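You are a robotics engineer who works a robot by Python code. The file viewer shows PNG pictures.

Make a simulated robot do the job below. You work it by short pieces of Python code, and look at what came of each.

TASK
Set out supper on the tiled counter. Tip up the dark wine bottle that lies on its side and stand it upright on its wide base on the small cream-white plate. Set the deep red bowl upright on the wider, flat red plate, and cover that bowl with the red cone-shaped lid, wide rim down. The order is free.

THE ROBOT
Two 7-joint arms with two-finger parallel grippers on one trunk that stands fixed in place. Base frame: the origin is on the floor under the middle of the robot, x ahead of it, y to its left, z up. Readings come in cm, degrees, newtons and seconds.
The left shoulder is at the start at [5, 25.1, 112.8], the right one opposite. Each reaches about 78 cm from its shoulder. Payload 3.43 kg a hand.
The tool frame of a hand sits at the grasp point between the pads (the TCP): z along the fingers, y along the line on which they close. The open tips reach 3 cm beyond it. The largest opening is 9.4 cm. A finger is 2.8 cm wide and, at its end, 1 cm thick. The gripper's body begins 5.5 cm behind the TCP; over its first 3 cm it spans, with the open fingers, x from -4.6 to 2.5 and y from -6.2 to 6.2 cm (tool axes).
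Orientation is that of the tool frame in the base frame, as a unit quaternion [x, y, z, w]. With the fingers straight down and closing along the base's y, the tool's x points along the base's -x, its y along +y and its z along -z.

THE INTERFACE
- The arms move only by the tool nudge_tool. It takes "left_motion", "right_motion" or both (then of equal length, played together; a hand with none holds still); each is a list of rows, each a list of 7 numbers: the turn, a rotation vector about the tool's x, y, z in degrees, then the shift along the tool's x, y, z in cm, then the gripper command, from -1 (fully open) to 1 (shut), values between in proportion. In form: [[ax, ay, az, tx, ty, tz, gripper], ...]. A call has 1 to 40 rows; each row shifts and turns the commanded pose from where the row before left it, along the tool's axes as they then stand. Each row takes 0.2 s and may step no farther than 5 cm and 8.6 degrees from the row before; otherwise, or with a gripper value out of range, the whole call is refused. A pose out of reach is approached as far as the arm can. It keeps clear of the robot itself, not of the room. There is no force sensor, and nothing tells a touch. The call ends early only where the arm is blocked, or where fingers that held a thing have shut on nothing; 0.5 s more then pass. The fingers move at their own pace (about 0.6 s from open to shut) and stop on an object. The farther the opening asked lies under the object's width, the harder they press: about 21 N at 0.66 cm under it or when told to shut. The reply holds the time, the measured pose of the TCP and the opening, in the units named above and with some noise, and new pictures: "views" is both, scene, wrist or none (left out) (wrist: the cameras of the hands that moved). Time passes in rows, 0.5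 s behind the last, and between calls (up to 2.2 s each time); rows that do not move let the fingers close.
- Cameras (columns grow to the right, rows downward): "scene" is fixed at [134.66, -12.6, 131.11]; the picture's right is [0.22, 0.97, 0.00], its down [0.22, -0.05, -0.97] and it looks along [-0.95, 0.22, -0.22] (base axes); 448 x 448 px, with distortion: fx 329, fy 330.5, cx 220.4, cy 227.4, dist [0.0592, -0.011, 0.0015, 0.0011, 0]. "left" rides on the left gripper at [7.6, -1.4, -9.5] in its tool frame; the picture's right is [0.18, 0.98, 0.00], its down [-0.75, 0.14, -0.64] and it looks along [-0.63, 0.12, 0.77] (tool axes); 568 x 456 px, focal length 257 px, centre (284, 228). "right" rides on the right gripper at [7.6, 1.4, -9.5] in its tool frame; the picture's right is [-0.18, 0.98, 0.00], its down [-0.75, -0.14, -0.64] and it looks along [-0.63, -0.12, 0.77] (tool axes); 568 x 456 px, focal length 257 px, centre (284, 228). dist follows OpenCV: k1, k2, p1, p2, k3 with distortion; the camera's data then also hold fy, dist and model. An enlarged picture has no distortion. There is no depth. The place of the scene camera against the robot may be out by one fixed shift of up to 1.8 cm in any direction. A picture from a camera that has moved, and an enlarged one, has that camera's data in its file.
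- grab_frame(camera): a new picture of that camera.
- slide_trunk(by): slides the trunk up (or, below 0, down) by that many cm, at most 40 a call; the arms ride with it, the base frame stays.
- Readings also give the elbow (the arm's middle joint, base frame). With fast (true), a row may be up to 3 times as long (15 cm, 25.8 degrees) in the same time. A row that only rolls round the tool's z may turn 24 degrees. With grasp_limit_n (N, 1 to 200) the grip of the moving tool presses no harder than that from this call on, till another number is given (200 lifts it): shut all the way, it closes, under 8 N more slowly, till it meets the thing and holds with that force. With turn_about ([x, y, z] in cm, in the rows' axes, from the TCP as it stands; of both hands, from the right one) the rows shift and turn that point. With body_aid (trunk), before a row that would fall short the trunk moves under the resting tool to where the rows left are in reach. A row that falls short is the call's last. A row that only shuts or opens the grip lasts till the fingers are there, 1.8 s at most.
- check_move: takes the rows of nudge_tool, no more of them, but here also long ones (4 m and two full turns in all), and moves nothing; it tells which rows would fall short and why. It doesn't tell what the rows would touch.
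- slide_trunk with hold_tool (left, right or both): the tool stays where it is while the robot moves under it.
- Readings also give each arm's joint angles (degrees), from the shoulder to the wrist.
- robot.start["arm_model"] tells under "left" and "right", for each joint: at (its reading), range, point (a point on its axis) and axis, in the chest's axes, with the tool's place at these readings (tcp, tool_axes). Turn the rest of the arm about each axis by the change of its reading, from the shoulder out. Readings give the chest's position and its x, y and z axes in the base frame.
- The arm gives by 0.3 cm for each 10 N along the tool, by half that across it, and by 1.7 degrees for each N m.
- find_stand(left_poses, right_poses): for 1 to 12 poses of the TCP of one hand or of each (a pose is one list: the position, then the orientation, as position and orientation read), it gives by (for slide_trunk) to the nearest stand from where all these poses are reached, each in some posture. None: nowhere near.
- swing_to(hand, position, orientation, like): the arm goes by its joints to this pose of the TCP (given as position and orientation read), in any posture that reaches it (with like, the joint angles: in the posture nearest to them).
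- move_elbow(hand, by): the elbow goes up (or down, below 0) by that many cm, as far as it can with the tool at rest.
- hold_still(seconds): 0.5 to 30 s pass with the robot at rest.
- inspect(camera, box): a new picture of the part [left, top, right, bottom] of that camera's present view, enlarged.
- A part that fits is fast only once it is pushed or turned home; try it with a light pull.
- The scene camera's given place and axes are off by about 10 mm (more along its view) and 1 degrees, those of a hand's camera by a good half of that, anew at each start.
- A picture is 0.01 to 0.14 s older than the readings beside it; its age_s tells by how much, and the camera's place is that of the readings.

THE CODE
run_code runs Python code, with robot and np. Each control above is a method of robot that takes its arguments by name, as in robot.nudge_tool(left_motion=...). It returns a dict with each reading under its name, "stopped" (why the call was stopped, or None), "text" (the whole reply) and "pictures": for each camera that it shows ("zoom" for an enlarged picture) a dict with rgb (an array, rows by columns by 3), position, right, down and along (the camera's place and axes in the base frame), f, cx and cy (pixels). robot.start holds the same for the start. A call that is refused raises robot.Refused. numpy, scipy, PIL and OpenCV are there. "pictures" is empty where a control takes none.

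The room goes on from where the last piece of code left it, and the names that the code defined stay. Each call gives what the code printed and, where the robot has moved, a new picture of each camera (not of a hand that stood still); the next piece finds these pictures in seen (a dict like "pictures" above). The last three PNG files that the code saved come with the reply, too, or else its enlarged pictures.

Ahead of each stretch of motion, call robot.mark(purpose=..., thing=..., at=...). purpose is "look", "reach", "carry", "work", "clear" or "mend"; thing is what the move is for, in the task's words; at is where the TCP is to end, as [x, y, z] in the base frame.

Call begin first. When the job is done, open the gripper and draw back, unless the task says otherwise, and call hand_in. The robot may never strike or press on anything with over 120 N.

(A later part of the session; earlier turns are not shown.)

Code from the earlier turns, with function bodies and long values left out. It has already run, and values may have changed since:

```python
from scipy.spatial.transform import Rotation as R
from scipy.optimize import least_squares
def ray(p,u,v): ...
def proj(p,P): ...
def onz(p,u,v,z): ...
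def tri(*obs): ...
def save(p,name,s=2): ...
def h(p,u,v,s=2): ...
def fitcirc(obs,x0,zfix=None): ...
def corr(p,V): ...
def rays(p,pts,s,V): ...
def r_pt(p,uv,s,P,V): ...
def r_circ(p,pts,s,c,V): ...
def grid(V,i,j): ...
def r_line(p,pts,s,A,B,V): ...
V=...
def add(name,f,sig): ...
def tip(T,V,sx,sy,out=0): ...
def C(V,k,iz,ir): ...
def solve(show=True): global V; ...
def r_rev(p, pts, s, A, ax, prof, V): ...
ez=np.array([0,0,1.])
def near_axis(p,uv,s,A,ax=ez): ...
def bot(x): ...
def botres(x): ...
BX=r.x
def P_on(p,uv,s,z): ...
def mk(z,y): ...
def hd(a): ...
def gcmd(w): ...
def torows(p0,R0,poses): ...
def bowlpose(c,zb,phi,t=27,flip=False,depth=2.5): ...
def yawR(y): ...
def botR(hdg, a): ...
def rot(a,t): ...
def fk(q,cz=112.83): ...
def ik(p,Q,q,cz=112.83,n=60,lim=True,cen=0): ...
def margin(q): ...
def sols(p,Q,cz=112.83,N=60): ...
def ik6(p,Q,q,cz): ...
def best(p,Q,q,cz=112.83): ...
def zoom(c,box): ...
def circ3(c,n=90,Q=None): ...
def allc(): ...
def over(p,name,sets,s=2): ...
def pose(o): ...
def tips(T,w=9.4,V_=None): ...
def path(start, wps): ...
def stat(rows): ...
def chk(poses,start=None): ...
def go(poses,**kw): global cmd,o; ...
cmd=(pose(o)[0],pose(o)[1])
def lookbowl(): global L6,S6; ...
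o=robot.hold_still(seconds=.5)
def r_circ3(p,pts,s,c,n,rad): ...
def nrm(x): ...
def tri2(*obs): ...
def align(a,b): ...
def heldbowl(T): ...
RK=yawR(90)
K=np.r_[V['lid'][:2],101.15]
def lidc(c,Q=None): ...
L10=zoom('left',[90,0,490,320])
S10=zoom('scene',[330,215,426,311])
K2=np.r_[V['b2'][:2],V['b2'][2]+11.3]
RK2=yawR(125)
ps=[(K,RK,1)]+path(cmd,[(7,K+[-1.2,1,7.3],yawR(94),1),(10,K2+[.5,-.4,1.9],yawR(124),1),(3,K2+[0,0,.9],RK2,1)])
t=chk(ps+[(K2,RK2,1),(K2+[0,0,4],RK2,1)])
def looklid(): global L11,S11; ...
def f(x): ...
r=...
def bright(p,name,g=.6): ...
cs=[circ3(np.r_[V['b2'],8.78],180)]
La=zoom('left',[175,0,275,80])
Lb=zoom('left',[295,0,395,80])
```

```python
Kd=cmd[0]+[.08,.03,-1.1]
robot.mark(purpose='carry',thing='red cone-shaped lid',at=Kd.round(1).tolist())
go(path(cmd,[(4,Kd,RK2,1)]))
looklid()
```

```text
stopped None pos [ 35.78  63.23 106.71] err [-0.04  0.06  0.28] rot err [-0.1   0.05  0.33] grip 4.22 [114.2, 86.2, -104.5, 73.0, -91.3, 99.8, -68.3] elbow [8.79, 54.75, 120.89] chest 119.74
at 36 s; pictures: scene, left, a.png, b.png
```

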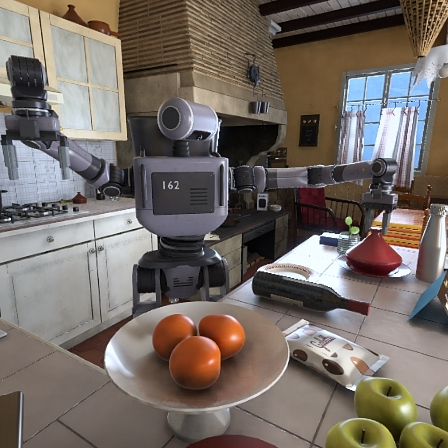

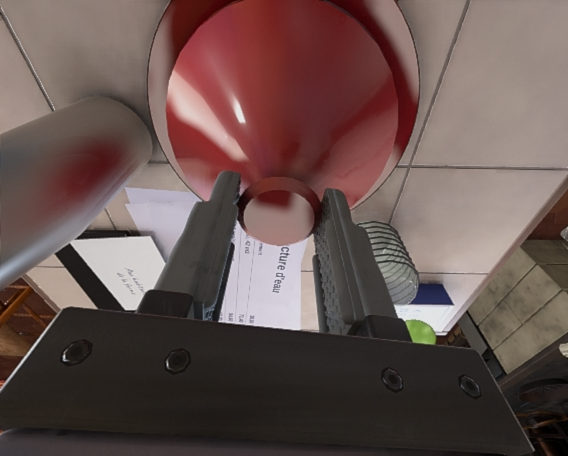

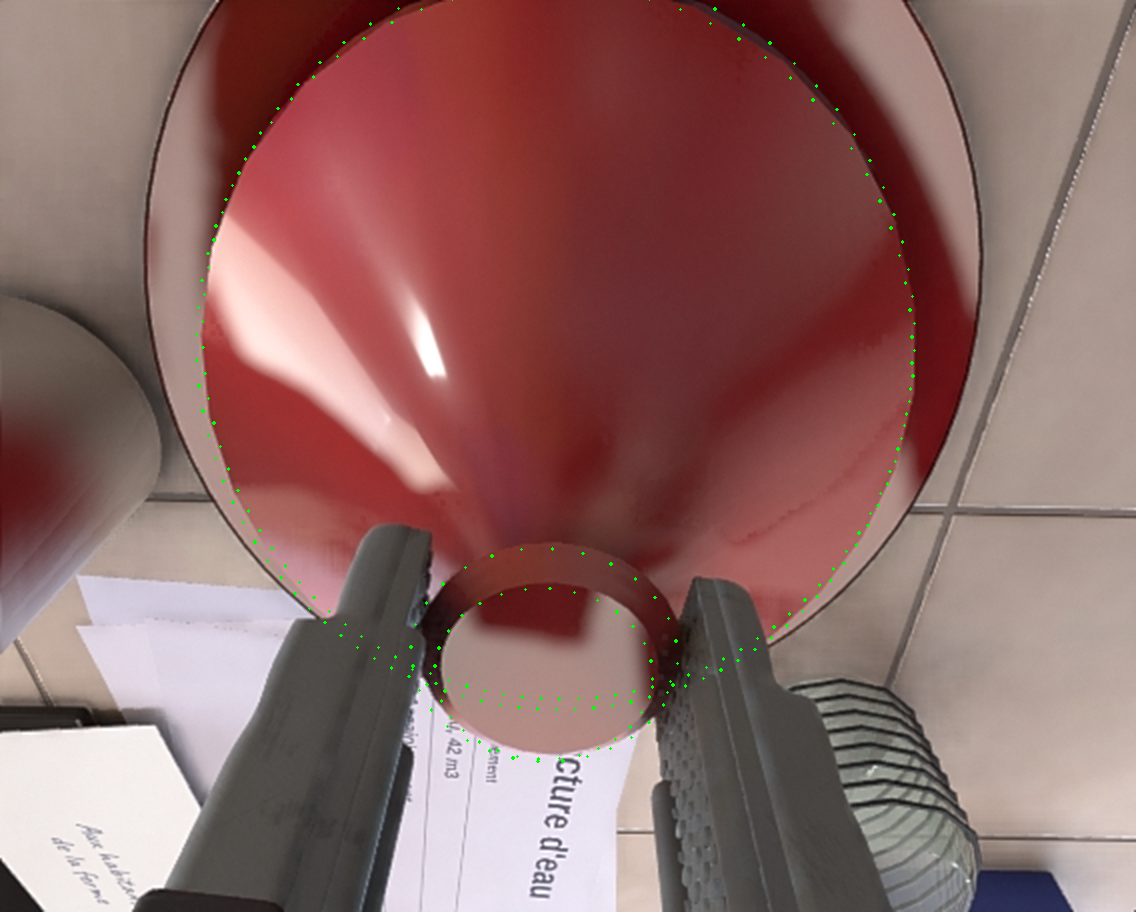

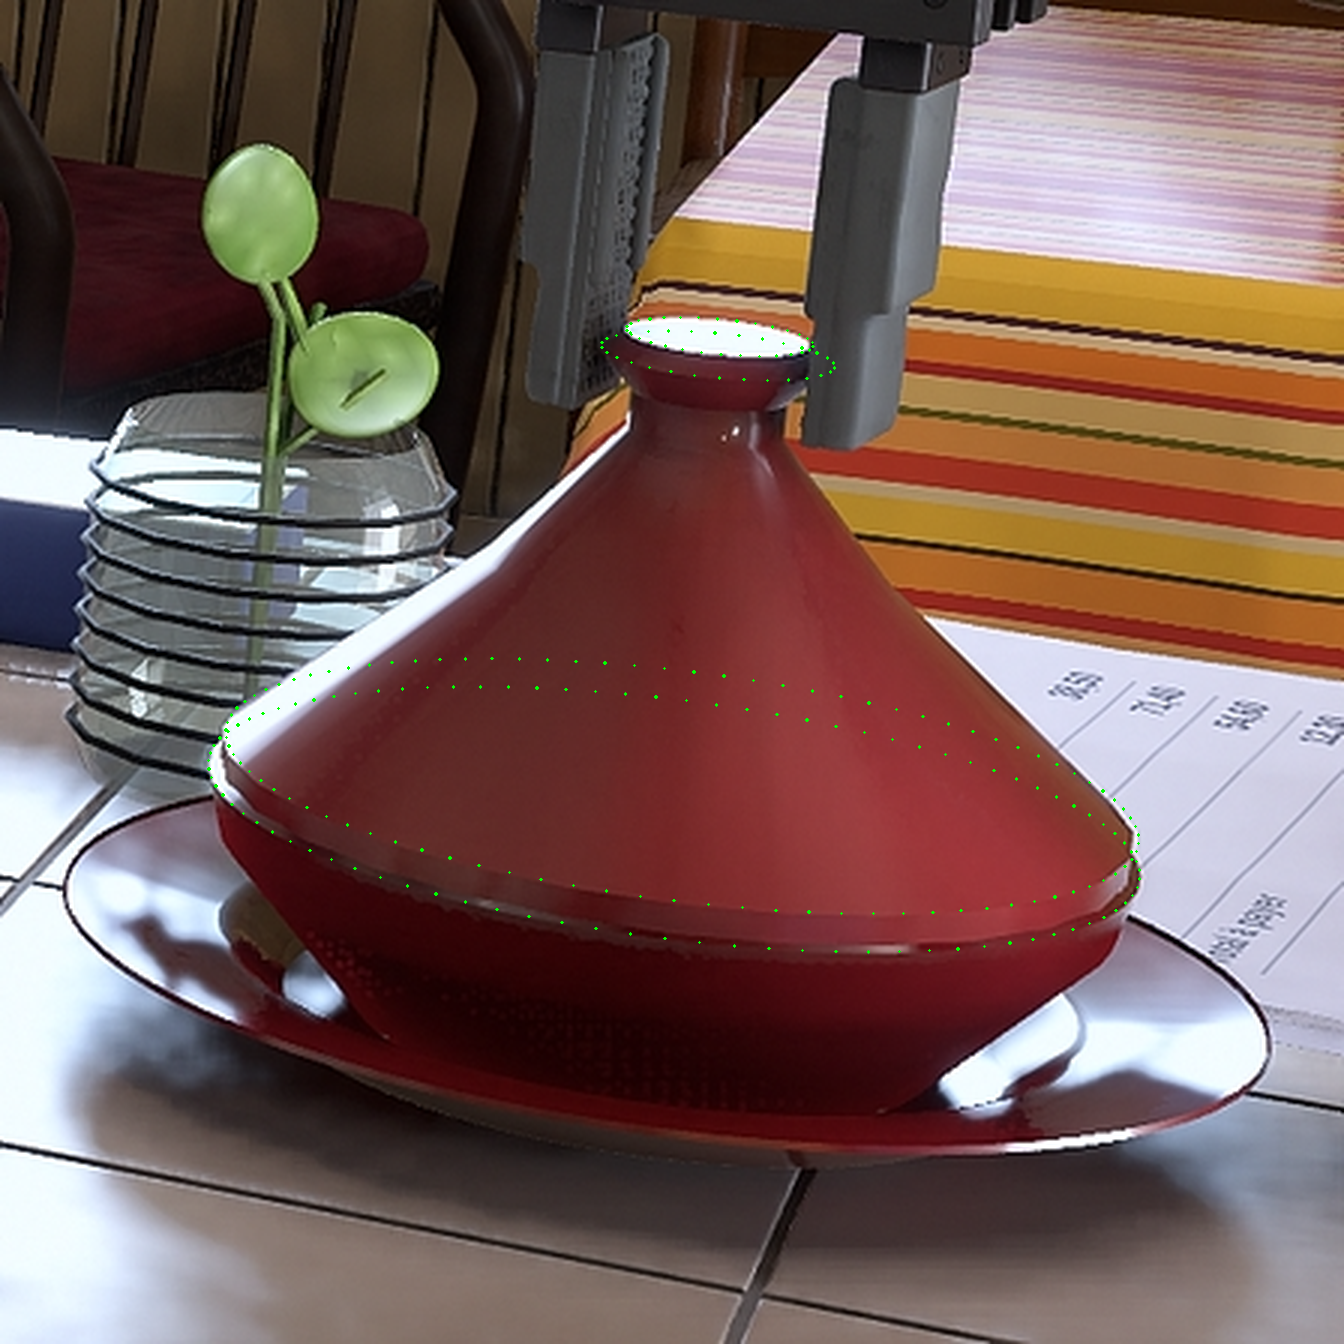

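```python
r=least_squares(botres,BX);BX=r.x;A,ax=bot(BX);print(BX.round(2))
LEAN=-12;RG=botR(BX[2],LEAN);G=A+12.2*ax-RG.apply([0,0,.6]);print(G)
ps=path(cmd,[(4,Kd+[0,0,4.2],RK2,gcmd(7)),(15,G-RG.apply([0,0,8.5]),RG,-1)])
HE=-58
W=np.r_[V['wp'][:2],90.55+12.2]-botR(HE,78).apply([0,0,.6])
def tipway(G,W,h0,n=24):
    out=path((G,RG),[(5,G+[0,0,5],RG,1)])[:4]
    p0=out[-1][0]
    for s in np.linspace(0,1,n+1)[1:]:
        u=.5*s+.5*(3*s*s-2*s**3)
        p=p0+(W+[0,0,4]-p0)*u;p[2]=p0[2]+(W[2]+4-p0[2])*(1-(1-s)**2.5)+1.5*np.sin(np.pi*s)
        out.append((p,botR(h0+(HE-h0)*u,LEAN+90*u),1))
    return out
tw=tipway(G,W,BX[2]);print(stat(torows(G,RG,tw)),stat(torows(*cmd,ps)))
chk(ps[3::3]+[(G,RG,1)]+tw+[(W,botR(HE,78),1),(W-botR(HE,78).apply([0,0,10])+[0,0,3],botR(HE,78),-1)])
ab=RG.inv().apply(ax);Ab_=RG.inv().apply(A-G)
for p,Q,g in tw[::2]:
    a=Q.apply(ab);b=p+Q.apply(Ab_);print(b.round(1),'low',round(b[2]-3.67*np.sqrt(max(0,1-a[2]**2)),1),'top',(b+30*a).round(0),'wrist',(p-Q.apply([0,0,19])).round(0))
```

```text
[46.3  17.39 45.1   3.65 29.96  1.62  3.23]
[54.99824107 26.11827156 94.23587323]
(28, np.float64(7.1), np.float64(1.4)) (19, np.float64(9.7), np.float64(4.1))
(37, np.float64(28.8), np.float64(12.0)) every row is in reach
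[46.3 17.4 94.3] low 90.7 top [67. 39. 94.] wrist [ 58.  29. 114.]
[46.3 17.4 96.9] low 93.2 top [67. 39. 97.] wrist [ 58.  29. 116.]
[45.5 17.9 98.6] low 95.0 top [ 68.  38. 100.] wrist [ 57.  28. 118.]
[43.8 19.3 99.3] low 95.7 top [ 68.  37. 103.] wrist [ 55.  27. 120.]
[41.8 21.3 99.6] low 96.0 top [ 67.  35. 107.] wrist [ 51.  27. 122.]
[40.1 23.7 99.4] low 96.0 top [ 66.  33. 111.] wrist [ 47.  26. 123.]
[38.8 26.2 98.8] low 95.7 top [ 64.  30. 114.] wrist [ 43.  27. 124.]
[38.1 28.6 98.2] low 95.4 top [ 61.  28. 118.] wrist [ 38.  29. 123.]
[37.9 30.6 97.4] low 95.0 top [ 57.  27. 120.] wrist [ 34.  31. 122.]
[38.  31.8 96.7] low 94.8 top [ 52.  26. 122.] wrist [ 31.  35. 121.]
[38.3 32.3 96.1] low 94.7 top [ 48.  26. 124.] wrist [ 29.  38. 118.]
[38.3 32.2 95.5] low 94.6 top [ 44.  27. 125.] wrist [ 27.  42. 116.]
[38.2 31.7 95.1] low 94.6 top [ 41.  29. 125.] wrist [ 27.  44. 114.]
[37.9 31.1 94.7] low 94.6 top [ 38.  30. 125.] wrist [ 27.  46. 112.]
at 36 s; pictures: scene
```

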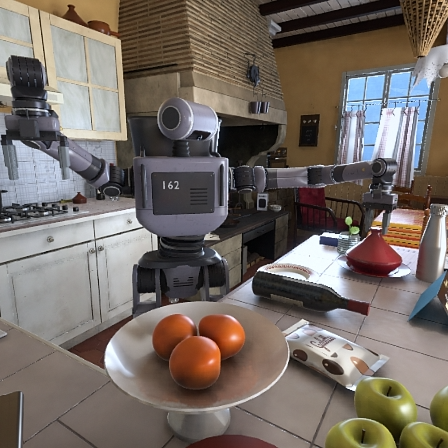

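```python
robot.mark(purpose='clear',thing='red cone-shaped lid',at=(Kd+[0,0,4.2]).round(1).tolist())
go([(Kd,RK2,gcmd(7))],grasp_limit_n=200)
ps=path(cmd,[(4,Kd+[0,0,4.2],RK2,gcmd(7)),(18,G-RG.apply([0,0,8.5]),RG,-1)]);print(stat(torows(*cmd,ps)))
if o['left_grip_width']>6:
    robot.mark(purpose='reach',thing='dark wine bottle',at=G.round(1).tolist())
    go(ps)
def botc(b,a):
    Q=align(ez+1e-9*hd(0),a);return [circ3(np.r_[b+hh*a,rr],40,Q) for hh,rr in [(0,3.23),(.6,3.65),(6,3.65),(12,3.65),(18.4,3.65),(25.4,1.45),(29.96,1.62)]]
L12=zoom('left',[60,0,510,360]);S12=zoom('scene',[245,205,385,345]);S13=zoom('scene',[334,208,414,288])
over(L12,'a.png',botc(A,ax));over(S12,'b.png',botc(A,ax),3);save(S13,'c.png')
```

```text
stopped None pos [ 35.9   63.12 106.48] err [ 0.08 -0.05  0.05] rot err [-0.1   0.05  0.33] grip 7.02 [114.0, 86.3, -104.6, 73.1, -91.3, 99.5, -68.2] elbow [8.44, 54.52, 121.12] chest 119.73
(22, np.float64(8.1), np.float64(3.4))
stopped None pos [ 56.37  27.36 102.4 ] err [ 0.12 -0.01 -0.15] rot err [0.08 0.23 0.43] grip 9.37 [98.7, 29.7, -107.0, 51.4, -65.2, 90.2, 65.0] elbow [31.5, 38.22, 122.94] chest 119.64
at 42 s; pictures: scene, left, a.png, b.png, c.png
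```

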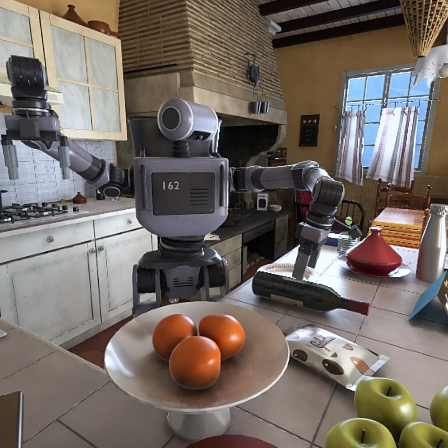

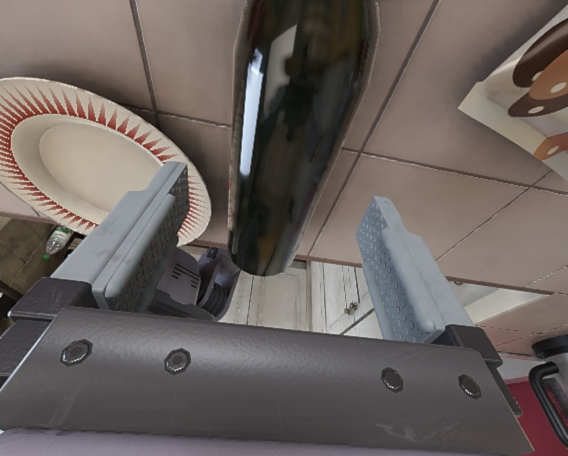

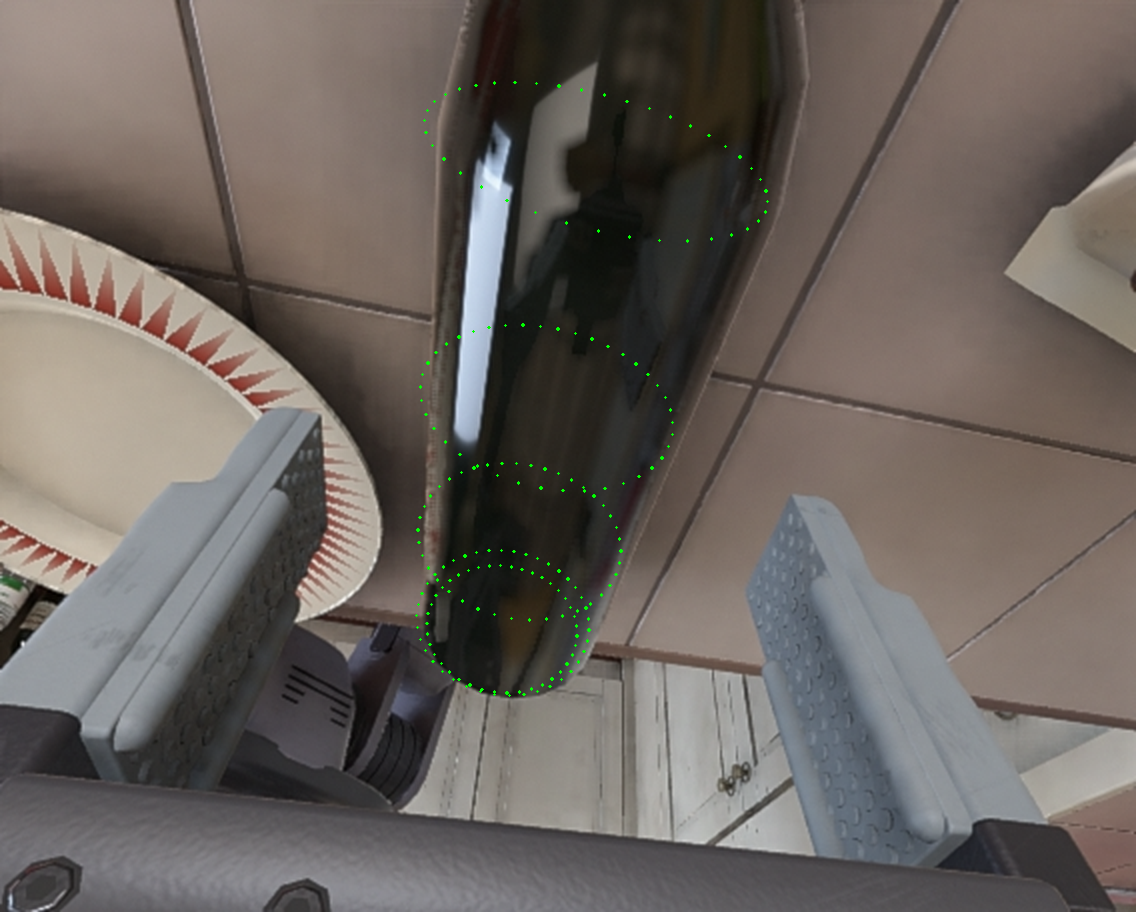

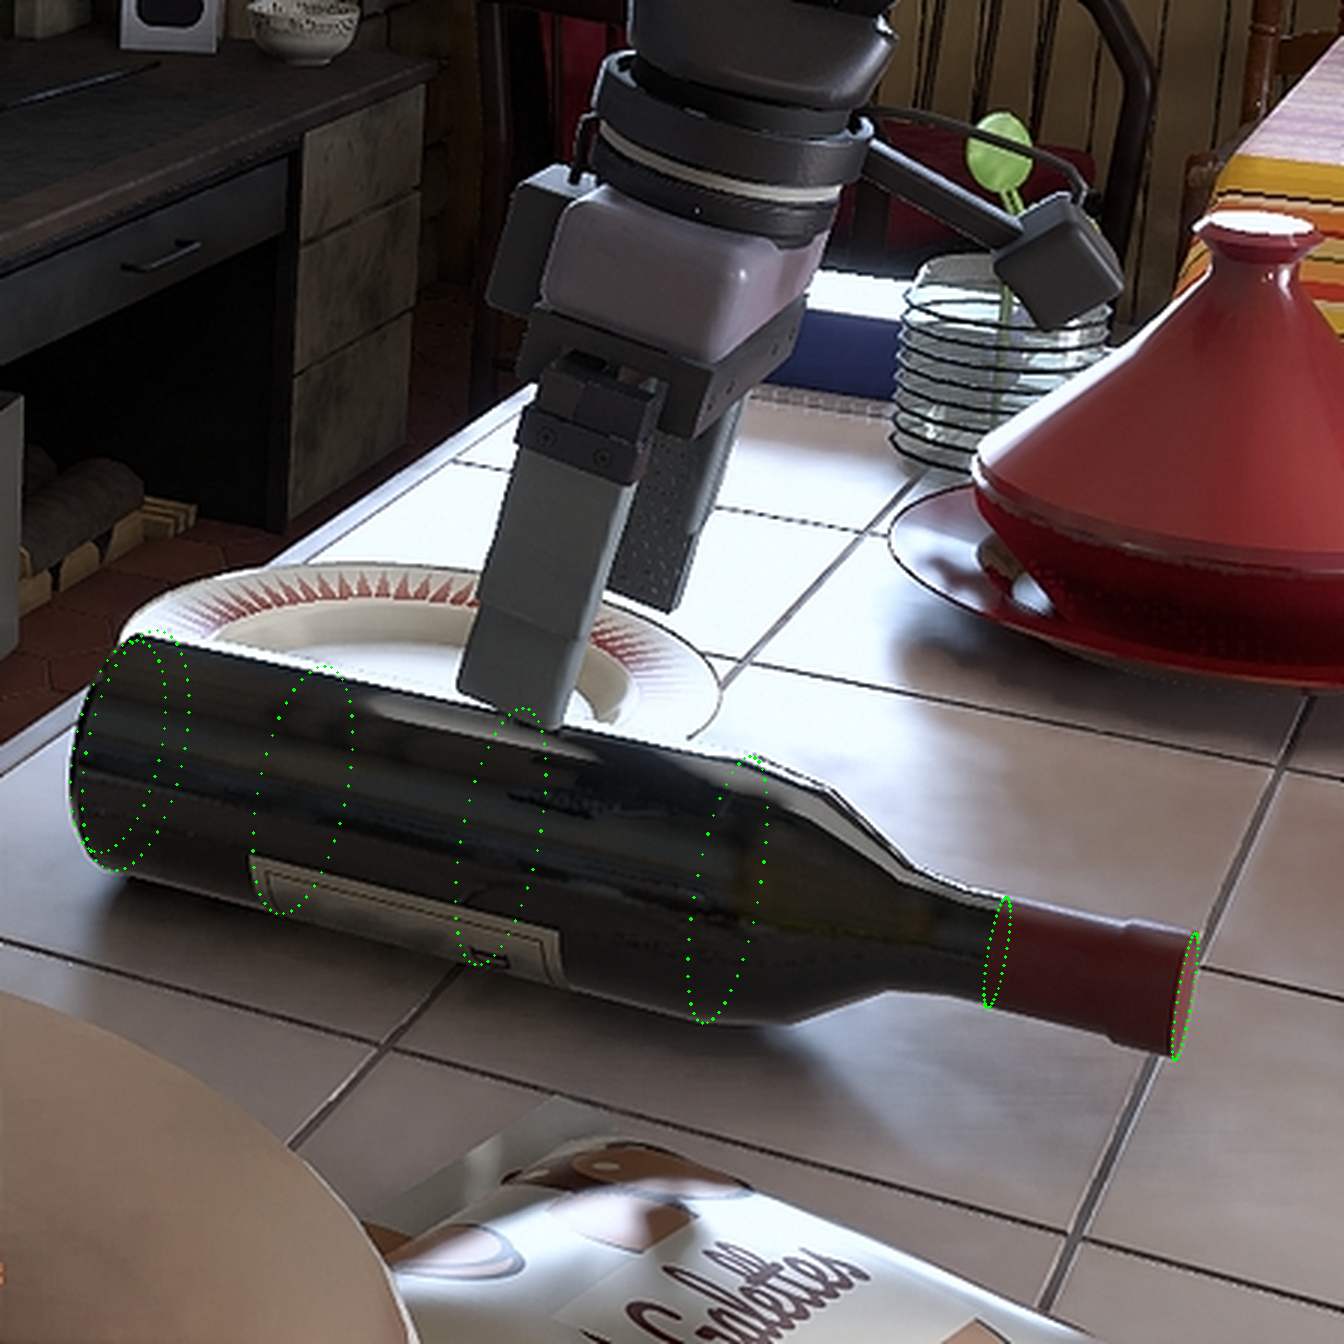

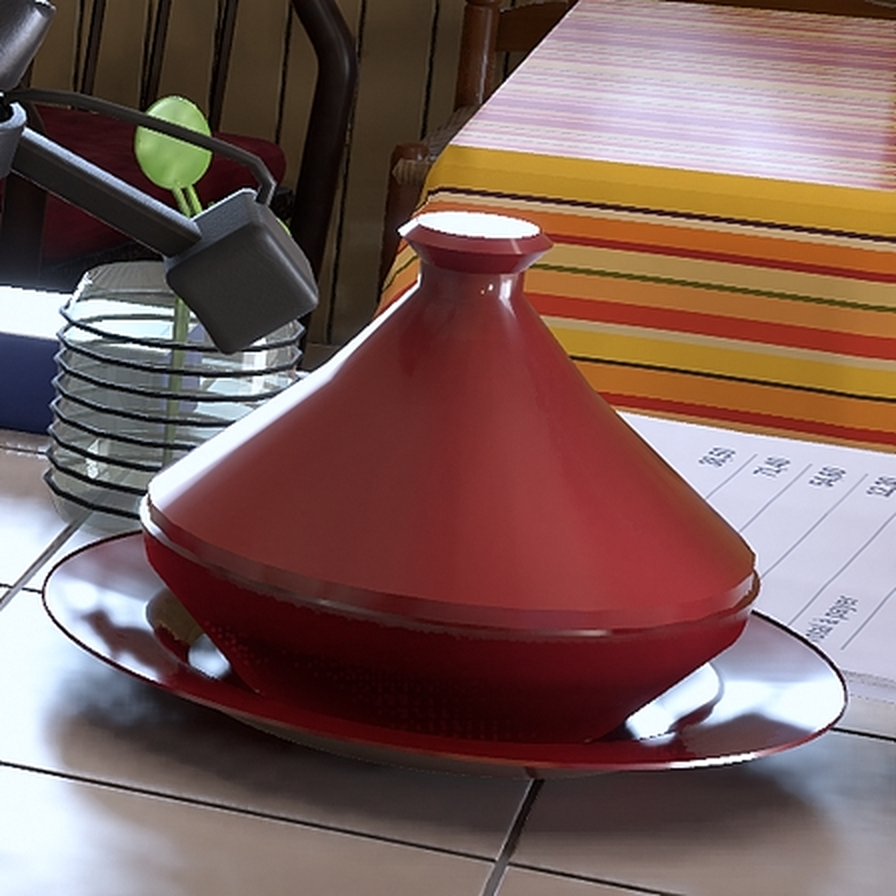

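```python
def f(x):
    a=hd(x[1]);b=A+x[0]*hd(-45)
    return np.abs(r_line(L12,[(439,140),(432,320),(426,500),(779,200),(712,373),(632,570)],2,b,b+a,V))-x[2]
r=least_squares(f,[0,45,3.65]);print(r.x,r.fun.round(2),P_on(L12,(758,385),2,90),grid(V,0,2).round(2),P_on(L12,(244,283),2,90),grid(V,0,1).round(2))
off=float(np.clip(r.x[0]-12.2*np.radians(r.x[1]-BX[2]),0,.35));print(off)
A2=A+off*hd(-45);G=A2+12.2*ax-RG.apply([0,0,.6])
robot.mark(purpose='reach',thing='dark wine bottle',at=G.round(1).tolist())
go(path(cmd,[(3,G-RG.apply([0,0,5]),RG,-1),(4,G,RG,-1)]))
if o['stopped'] is None and np.linalg.norm(pose(o)[0]-G)<.4:
    go([(G,RG,1)],grasp_limit_n=7)
TB=pose(o)
L12=zoom('left',[60,0,510,360]);S12=zoom('scene',[245,205,385,345])
over(L12,'a.png',botc(A2,ax));over(S12,'b.png',botc(A2,ax),2)
```

```text
[ 0.44826581 45.75432878  3.67502264] [-0.08 -0.01  0.09 -0.08  0.01  0.07] [59.4 20.5 90. ] [59.22 20.61 90.  ] [47.4 32.4 90. ] [47.17 32.66 90.  ]
0.30915999004567096
stopped None pos [55.54 25.97 94.13] err [ 0.32  0.07 -0.11] rot err [0.07 0.23 0.32] grip 9.37 [90.8, 29.9, -108.1, 55.2, -67.7, 80.5, 67.0] elbow [31.88, 38.39, 119.21] chest 119.64
stopped None pos [55.35 26.09 94.28] err [0.13 0.19 0.04] rot err [-0.11 -0.22  0.37] grip 7.69 [90.9, 30.2, -108.0, 55.7, -67.8, 80.3, 67.0] elbow [31.56, 38.37, 119.39] chest 119.65
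at 45 s; pictures: scene, left, a.png, b.png
```

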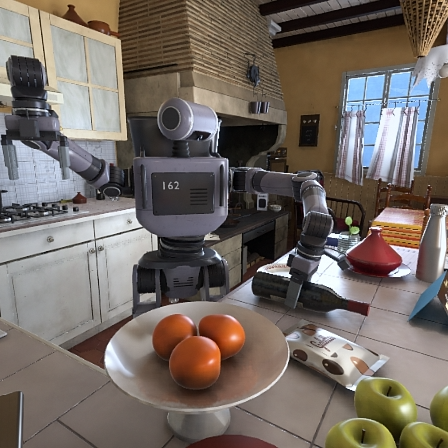

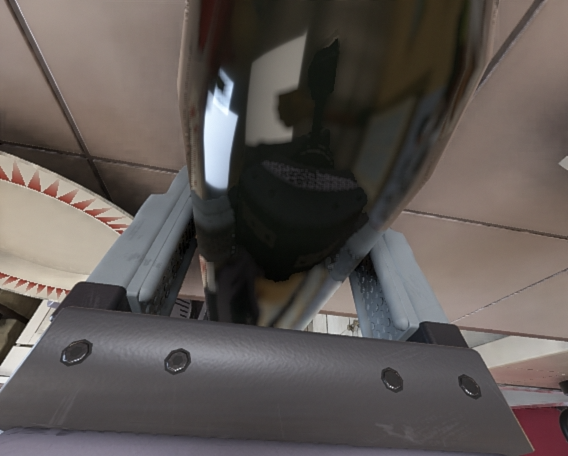

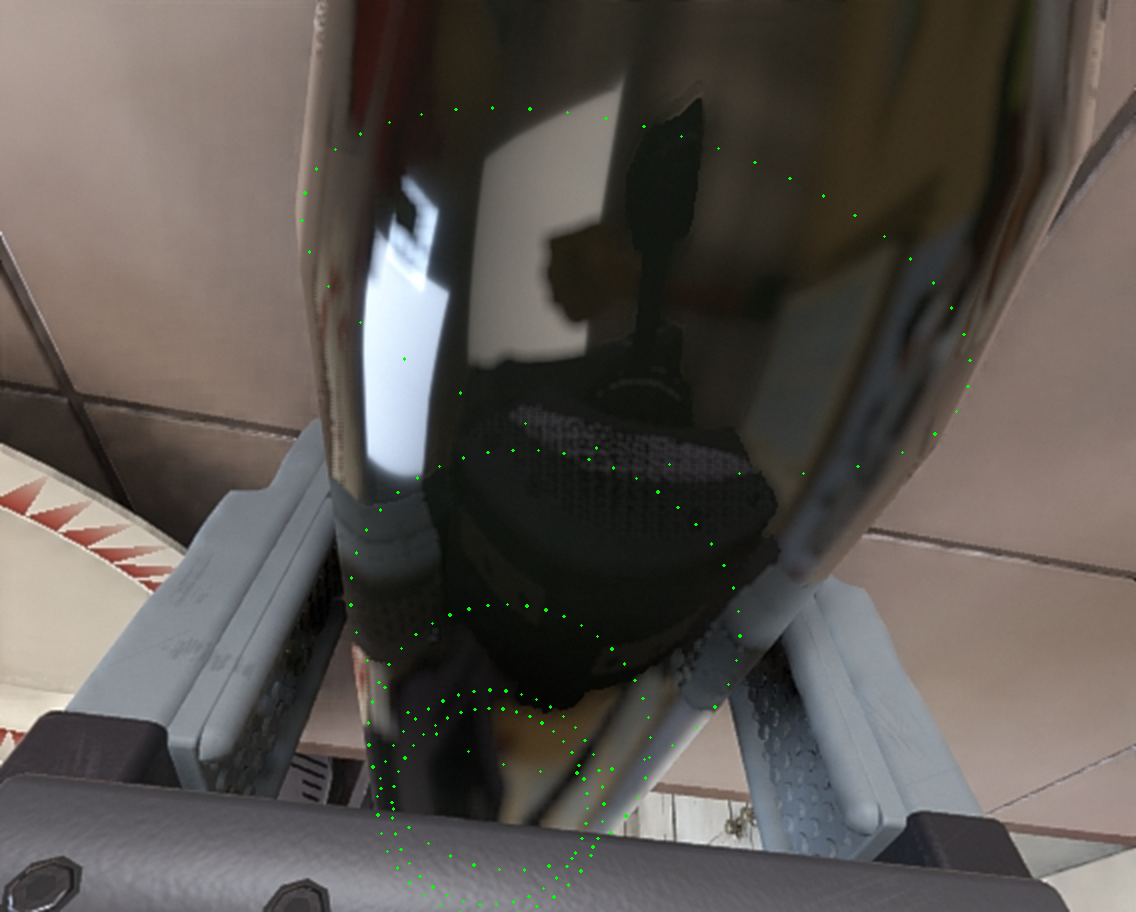

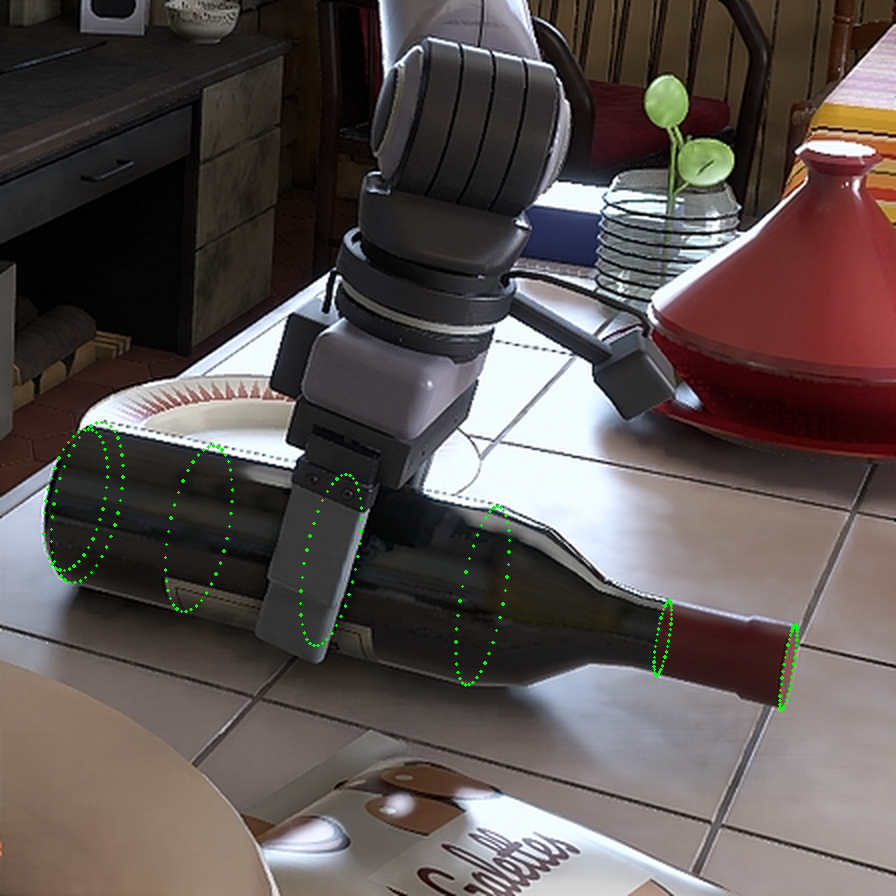

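```python
robot.mark(purpose='carry',thing='dark wine bottle',at=W.round(1).tolist())
go([(G,RG,1)],grasp_limit_n=200);TB=pose(o)
if o['left_grip_width']>6.5:
    go(path(cmd,[(5,G+[0,0,3.5],RG,1)]))
ab=TB[1].inv().apply(ax);Ab_=TB[1].inv().apply(A2-TB[0]);print(ab,Ab_)
def heldbot(T): return botc(T[0]+T[1].apply(Ab_),T[1].apply(ab))
S12=zoom('scene',[245,195,385,335]);over(S12,'b.png',heldbot(pose(o)),3)
```

```text
stopped None pos [55.36 26.08 94.28] err [0.14 0.18 0.04] rot err [-0.09  0.04  0.35] grip 7.64 [90.8, 30.0, -108.0, 55.2, -67.6, 80.7, 66.8] elbow [31.57, 38.44, 119.65] chest 119.64
stopped None pos [55.22 25.95 97.6 ] err [ 0.    0.05 -0.14] rot err [-0.19  0.23  0.19] grip 7.61 [94.3, 31.2, -107.2, 57.6, -67.2, 83.9, 68.5] elbow [31.34, 38.97, 121.0] chest 119.67
[ 0.97779067  0.00605388 -0.20949645] [-12.14267656  -0.05054642   3.24698262]
at 48 s; pictures: scene, left, b.png
```

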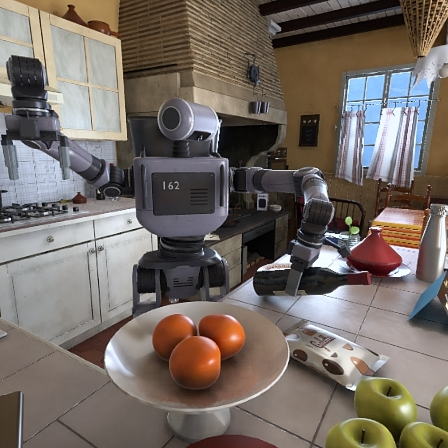

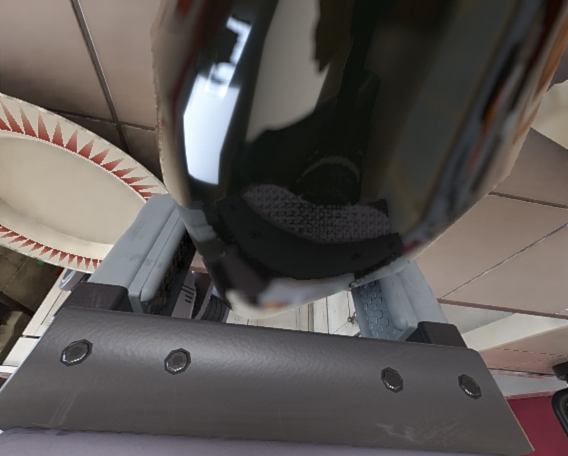

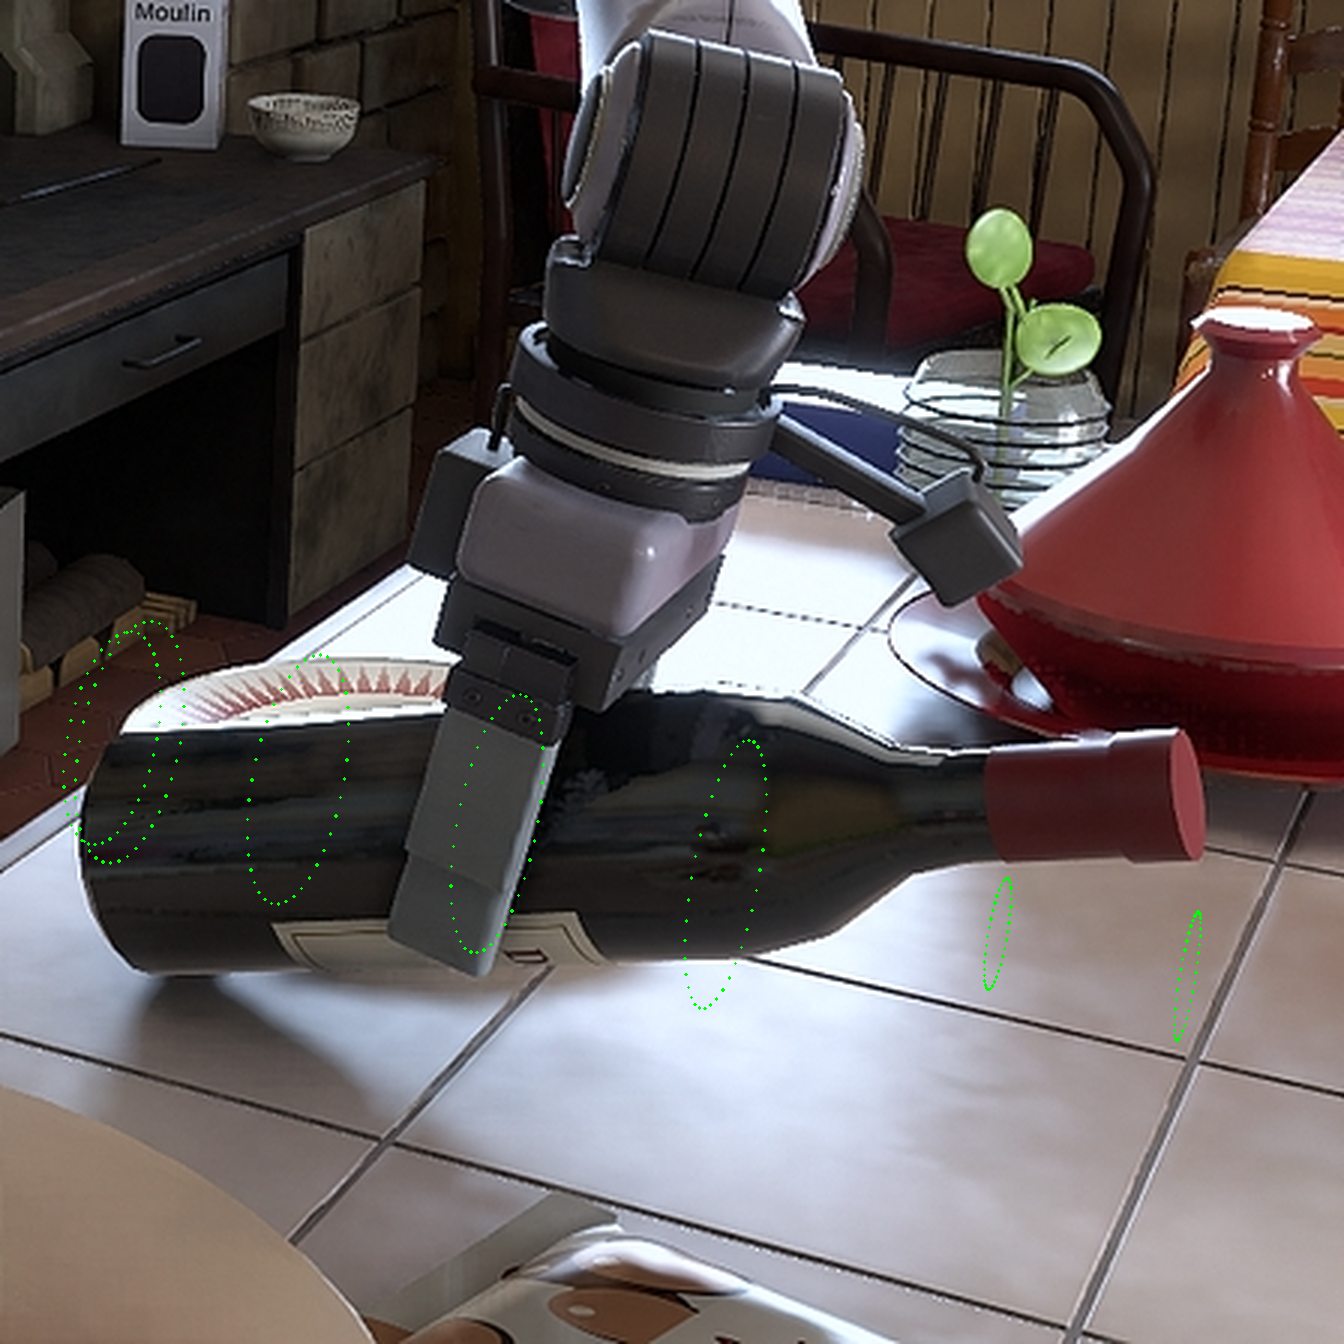

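```python
T=pose(o)
def inhand(x,T):
    a=np.radians(x[0]);al=np.array([np.cos(a),x[3] if len(x)>3 else 0,-np.sin(a)]);al/=np.linalg.norm(al)
    c=x[2]*np.array([np.sin(a),0,np.cos(a)])-x[1]*al
    return T[0]+T[1].apply(c),T[1].apply(al),c,al
def f(x):
    b,a,_,_=inhand(x,T)
    return np.r_[np.abs(r_line(S12,[(140,731),(280,722),(430,712),(680,692),(160,974),(280,971),(620,963),(720,960)],3,b,b+a,V))-3.67,r_pt(S12,(1187,795),3,b+29.96*a,V)]
r=least_squares(f,[27,12.3,.6]);print(r.x,r.fun.round(2));IH=r.x
_,_,Ab_,ab=inhand(IH,T)
for ln in (52,63):
  for he in (-35,-45,-55):
    b,ok=best(np.r_[V['wp'][:2],104],botR(he,ln),[110,95,-120,125,-40,30,-60],119.7);print(ln,he,b.round(0),ok)
HE=-50;LN=58
W=np.r_[V['wp'][:2],90.55+IH[1]]-IH[2]*hd(HE)
def tipway(n=24):
    out=[];p0=cmd[0]
    for s in np.linspace(0,1,n+1)[1:]:
        u=.3*s+.7*(3*s*s-2*s**3);v=.5*(1-(1-s)**2)+.5*u
        p=p0+(W-p0)*u;p[2]=p0[2]+(W[2]+3-p0[2])*(1-(1-s)**3)+2.2*np.sin(np.pi*s)**1.3
        out.append((p,botR(BX[2]+(HE-BX[2])*u,LEAN+(LN-LEAN)*v),1))
    return out
tw=tipway();print(stat(torows(*cmd,tw)))
chk(tw+[(W,botR(HE,LN),1),(W-botR(HE,LN).apply([0,0,12]),botR(HE,LN),-1)])
for p,Q,g in tw[::2]:
    s=''
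    for an in (IH[0],38):
        b,a,_,_=inhand([an,*IH[1:]],(p,Q));s+=f' base {b.round(1)} low {b[2]-3.67*np.sqrt(max(0,1-a[2]**2)):.1f} dplate {np.linalg.norm(b[:2]-V["wp"][:2]):.1f} |'
    print(s)
```

```text
[27.95318675 12.60566456  0.78585897] [-0.03 -0.09 -0.13 -0.11 -0.12 -0.1  -0.05 -0.05  0.03  0.05  0.01]
52 -35 [ 133.  107. -137.  137. -101.   43.   -1.] (-146, -41)
52 -45 [ 23. 106. -41. 131. -57.  19. -39.] (-146, -41)
52 -55 [ 25. 102. -41. 126. -45.  30. -57.] (-146, -41)
63 -35 [  44.  105.  -68.  137. -112.    3.   13.] (-146, -62)
63 -45 [  11.  111.  -41.  130.   30.   14. -129.] (-146, -41)
63 -55 [  15.  106.  -41.  124.   -2.   25. -103.] (-146, -41)
(24, np.float64(6.4), np.float64(1.2))
(26, np.float64(6.4), np.float64(12.0)) every row is in reach
 base [46.5 18.  94. ] low 90.5 dplate 15.6 | base [47.3 18.7 92. ] low 88.8 dplate 15.5 |
 base [45.5 19.4 94.8] low 91.5 dplate 13.8 | base [46.5 20.2 93. ] low 90.1 dplate 13.8 |
 base [44.2 21.4 95.4] low 92.4 dplate 11.4 | base [45.4 22.2 93.8] low 91.2 dplate 11.6 |
 base [42.8 23.7 95.9] low 93.1 dplate 8.8 | base [44.4 24.4 94.4] low 92.1 dplate 9.3 |
 base [41.7 26.  96.1] low 93.7 dplate 6.3 | base [43.5 26.4 94.9] low 93.0 dplate 7.3 |
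 base [40.9 28.  96.1] low 94.0 dplate 4.2 | base [42.9 28.1 95.1] low 93.7 dplate 5.8 |
 base [40.2 29.7 95.9] low 94.3 dplate 2.8 | base [42.3 29.4 95.2] low 94.2 dplate 4.8 |
 base [39.7 30.8 95.6] low 94.3 dplate 2.0 | base [41.7 30.1 95.2] low 94.5 dplate 4.1 |
 base [39.1 31.4 95.2] low 94.2 dplate 1.5 | base [41.1 30.3 94.9] low 94.6 dplate 3.4 |
 base [38.5 31.6 94.7] low 94.0 dplate 1.1 | base [40.3 30.3 94.6] low 94.6 dplate 2.7 |
 base [37.9 31.6 94.2] low 93.7 dplate 0.8 | base [39.5 30.1 94.2] low 94.0 dplate 1.9 |
 base [37.3 31.6 93.7] low 93.4 dplate 0.8 | base [38.8 29.9 93.8] low 93.5 dplate 1.4 |
at 48 s; pictures: scene
```

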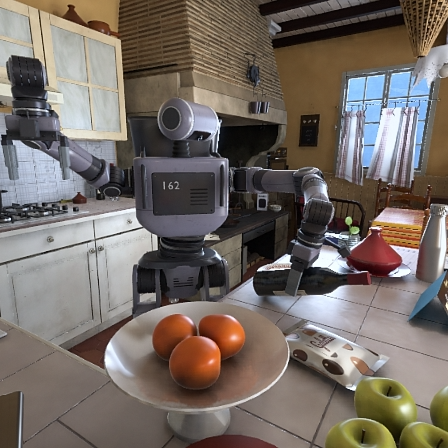

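```python
HE=-55;LN=57
W=np.r_[V['wp'][:2],90.55+IH[1]]-IH[2]*hd(HE)
p0=cmd[0];p1=p0-1.0*ax+[0,0,7.8];p3=W+[0,0,3]
p2=(p1+p3)/2;p2[2]=107.8
tw=path(cmd,[(8,p1,botR(44,2),1),(11,p2,botR(-5,31),1),(11,p3,botR(HE,LN),1)])
t=chk(tw+[(W,botR(HE,LN),1)]);print(stat(torows(*cmd,tw)))
worst=99
for p,Q,g in tw[7:]:
    b,a,_,_=inhand([38,*IH[1:]],(p,Q));worst=min(worst,b[2]-3.67*np.sqrt(max(0,1-a[2]**2)))
print(worst)
if 'every' in t and worst>93:
    robot.mark(purpose='carry',thing='dark wine bottle',at=W.round(1).tolist())
    go(tw)
S14=zoom('scene',[225,155,360,290]);over(S14,'b.png',allc()[3:5],3)
L14=robot.grab_frame(camera='left')['pictures']['left'];L14['cam']='L';over(L14,'a.png',allc()[3:5])
```

```text
(31, np.float64(6.4), np.float64(3.0)) every row is in reach
(30, np.float64(6.4), np.float64(1.3))
93.34659890580726
stopped None pos [ 37.18  31.65 106.07] err [-0.06  0.15 -0.09] rot err [0.3  0.48 0.01] grip 7.61 [115.5, 102.8, -118.8, 125.6, -59.0, 44.2, -47.1] elbow [1.29, 54.48, 116.85] chest 119.73
at 54 s; pictures: scene, left, b.png, a.png
```

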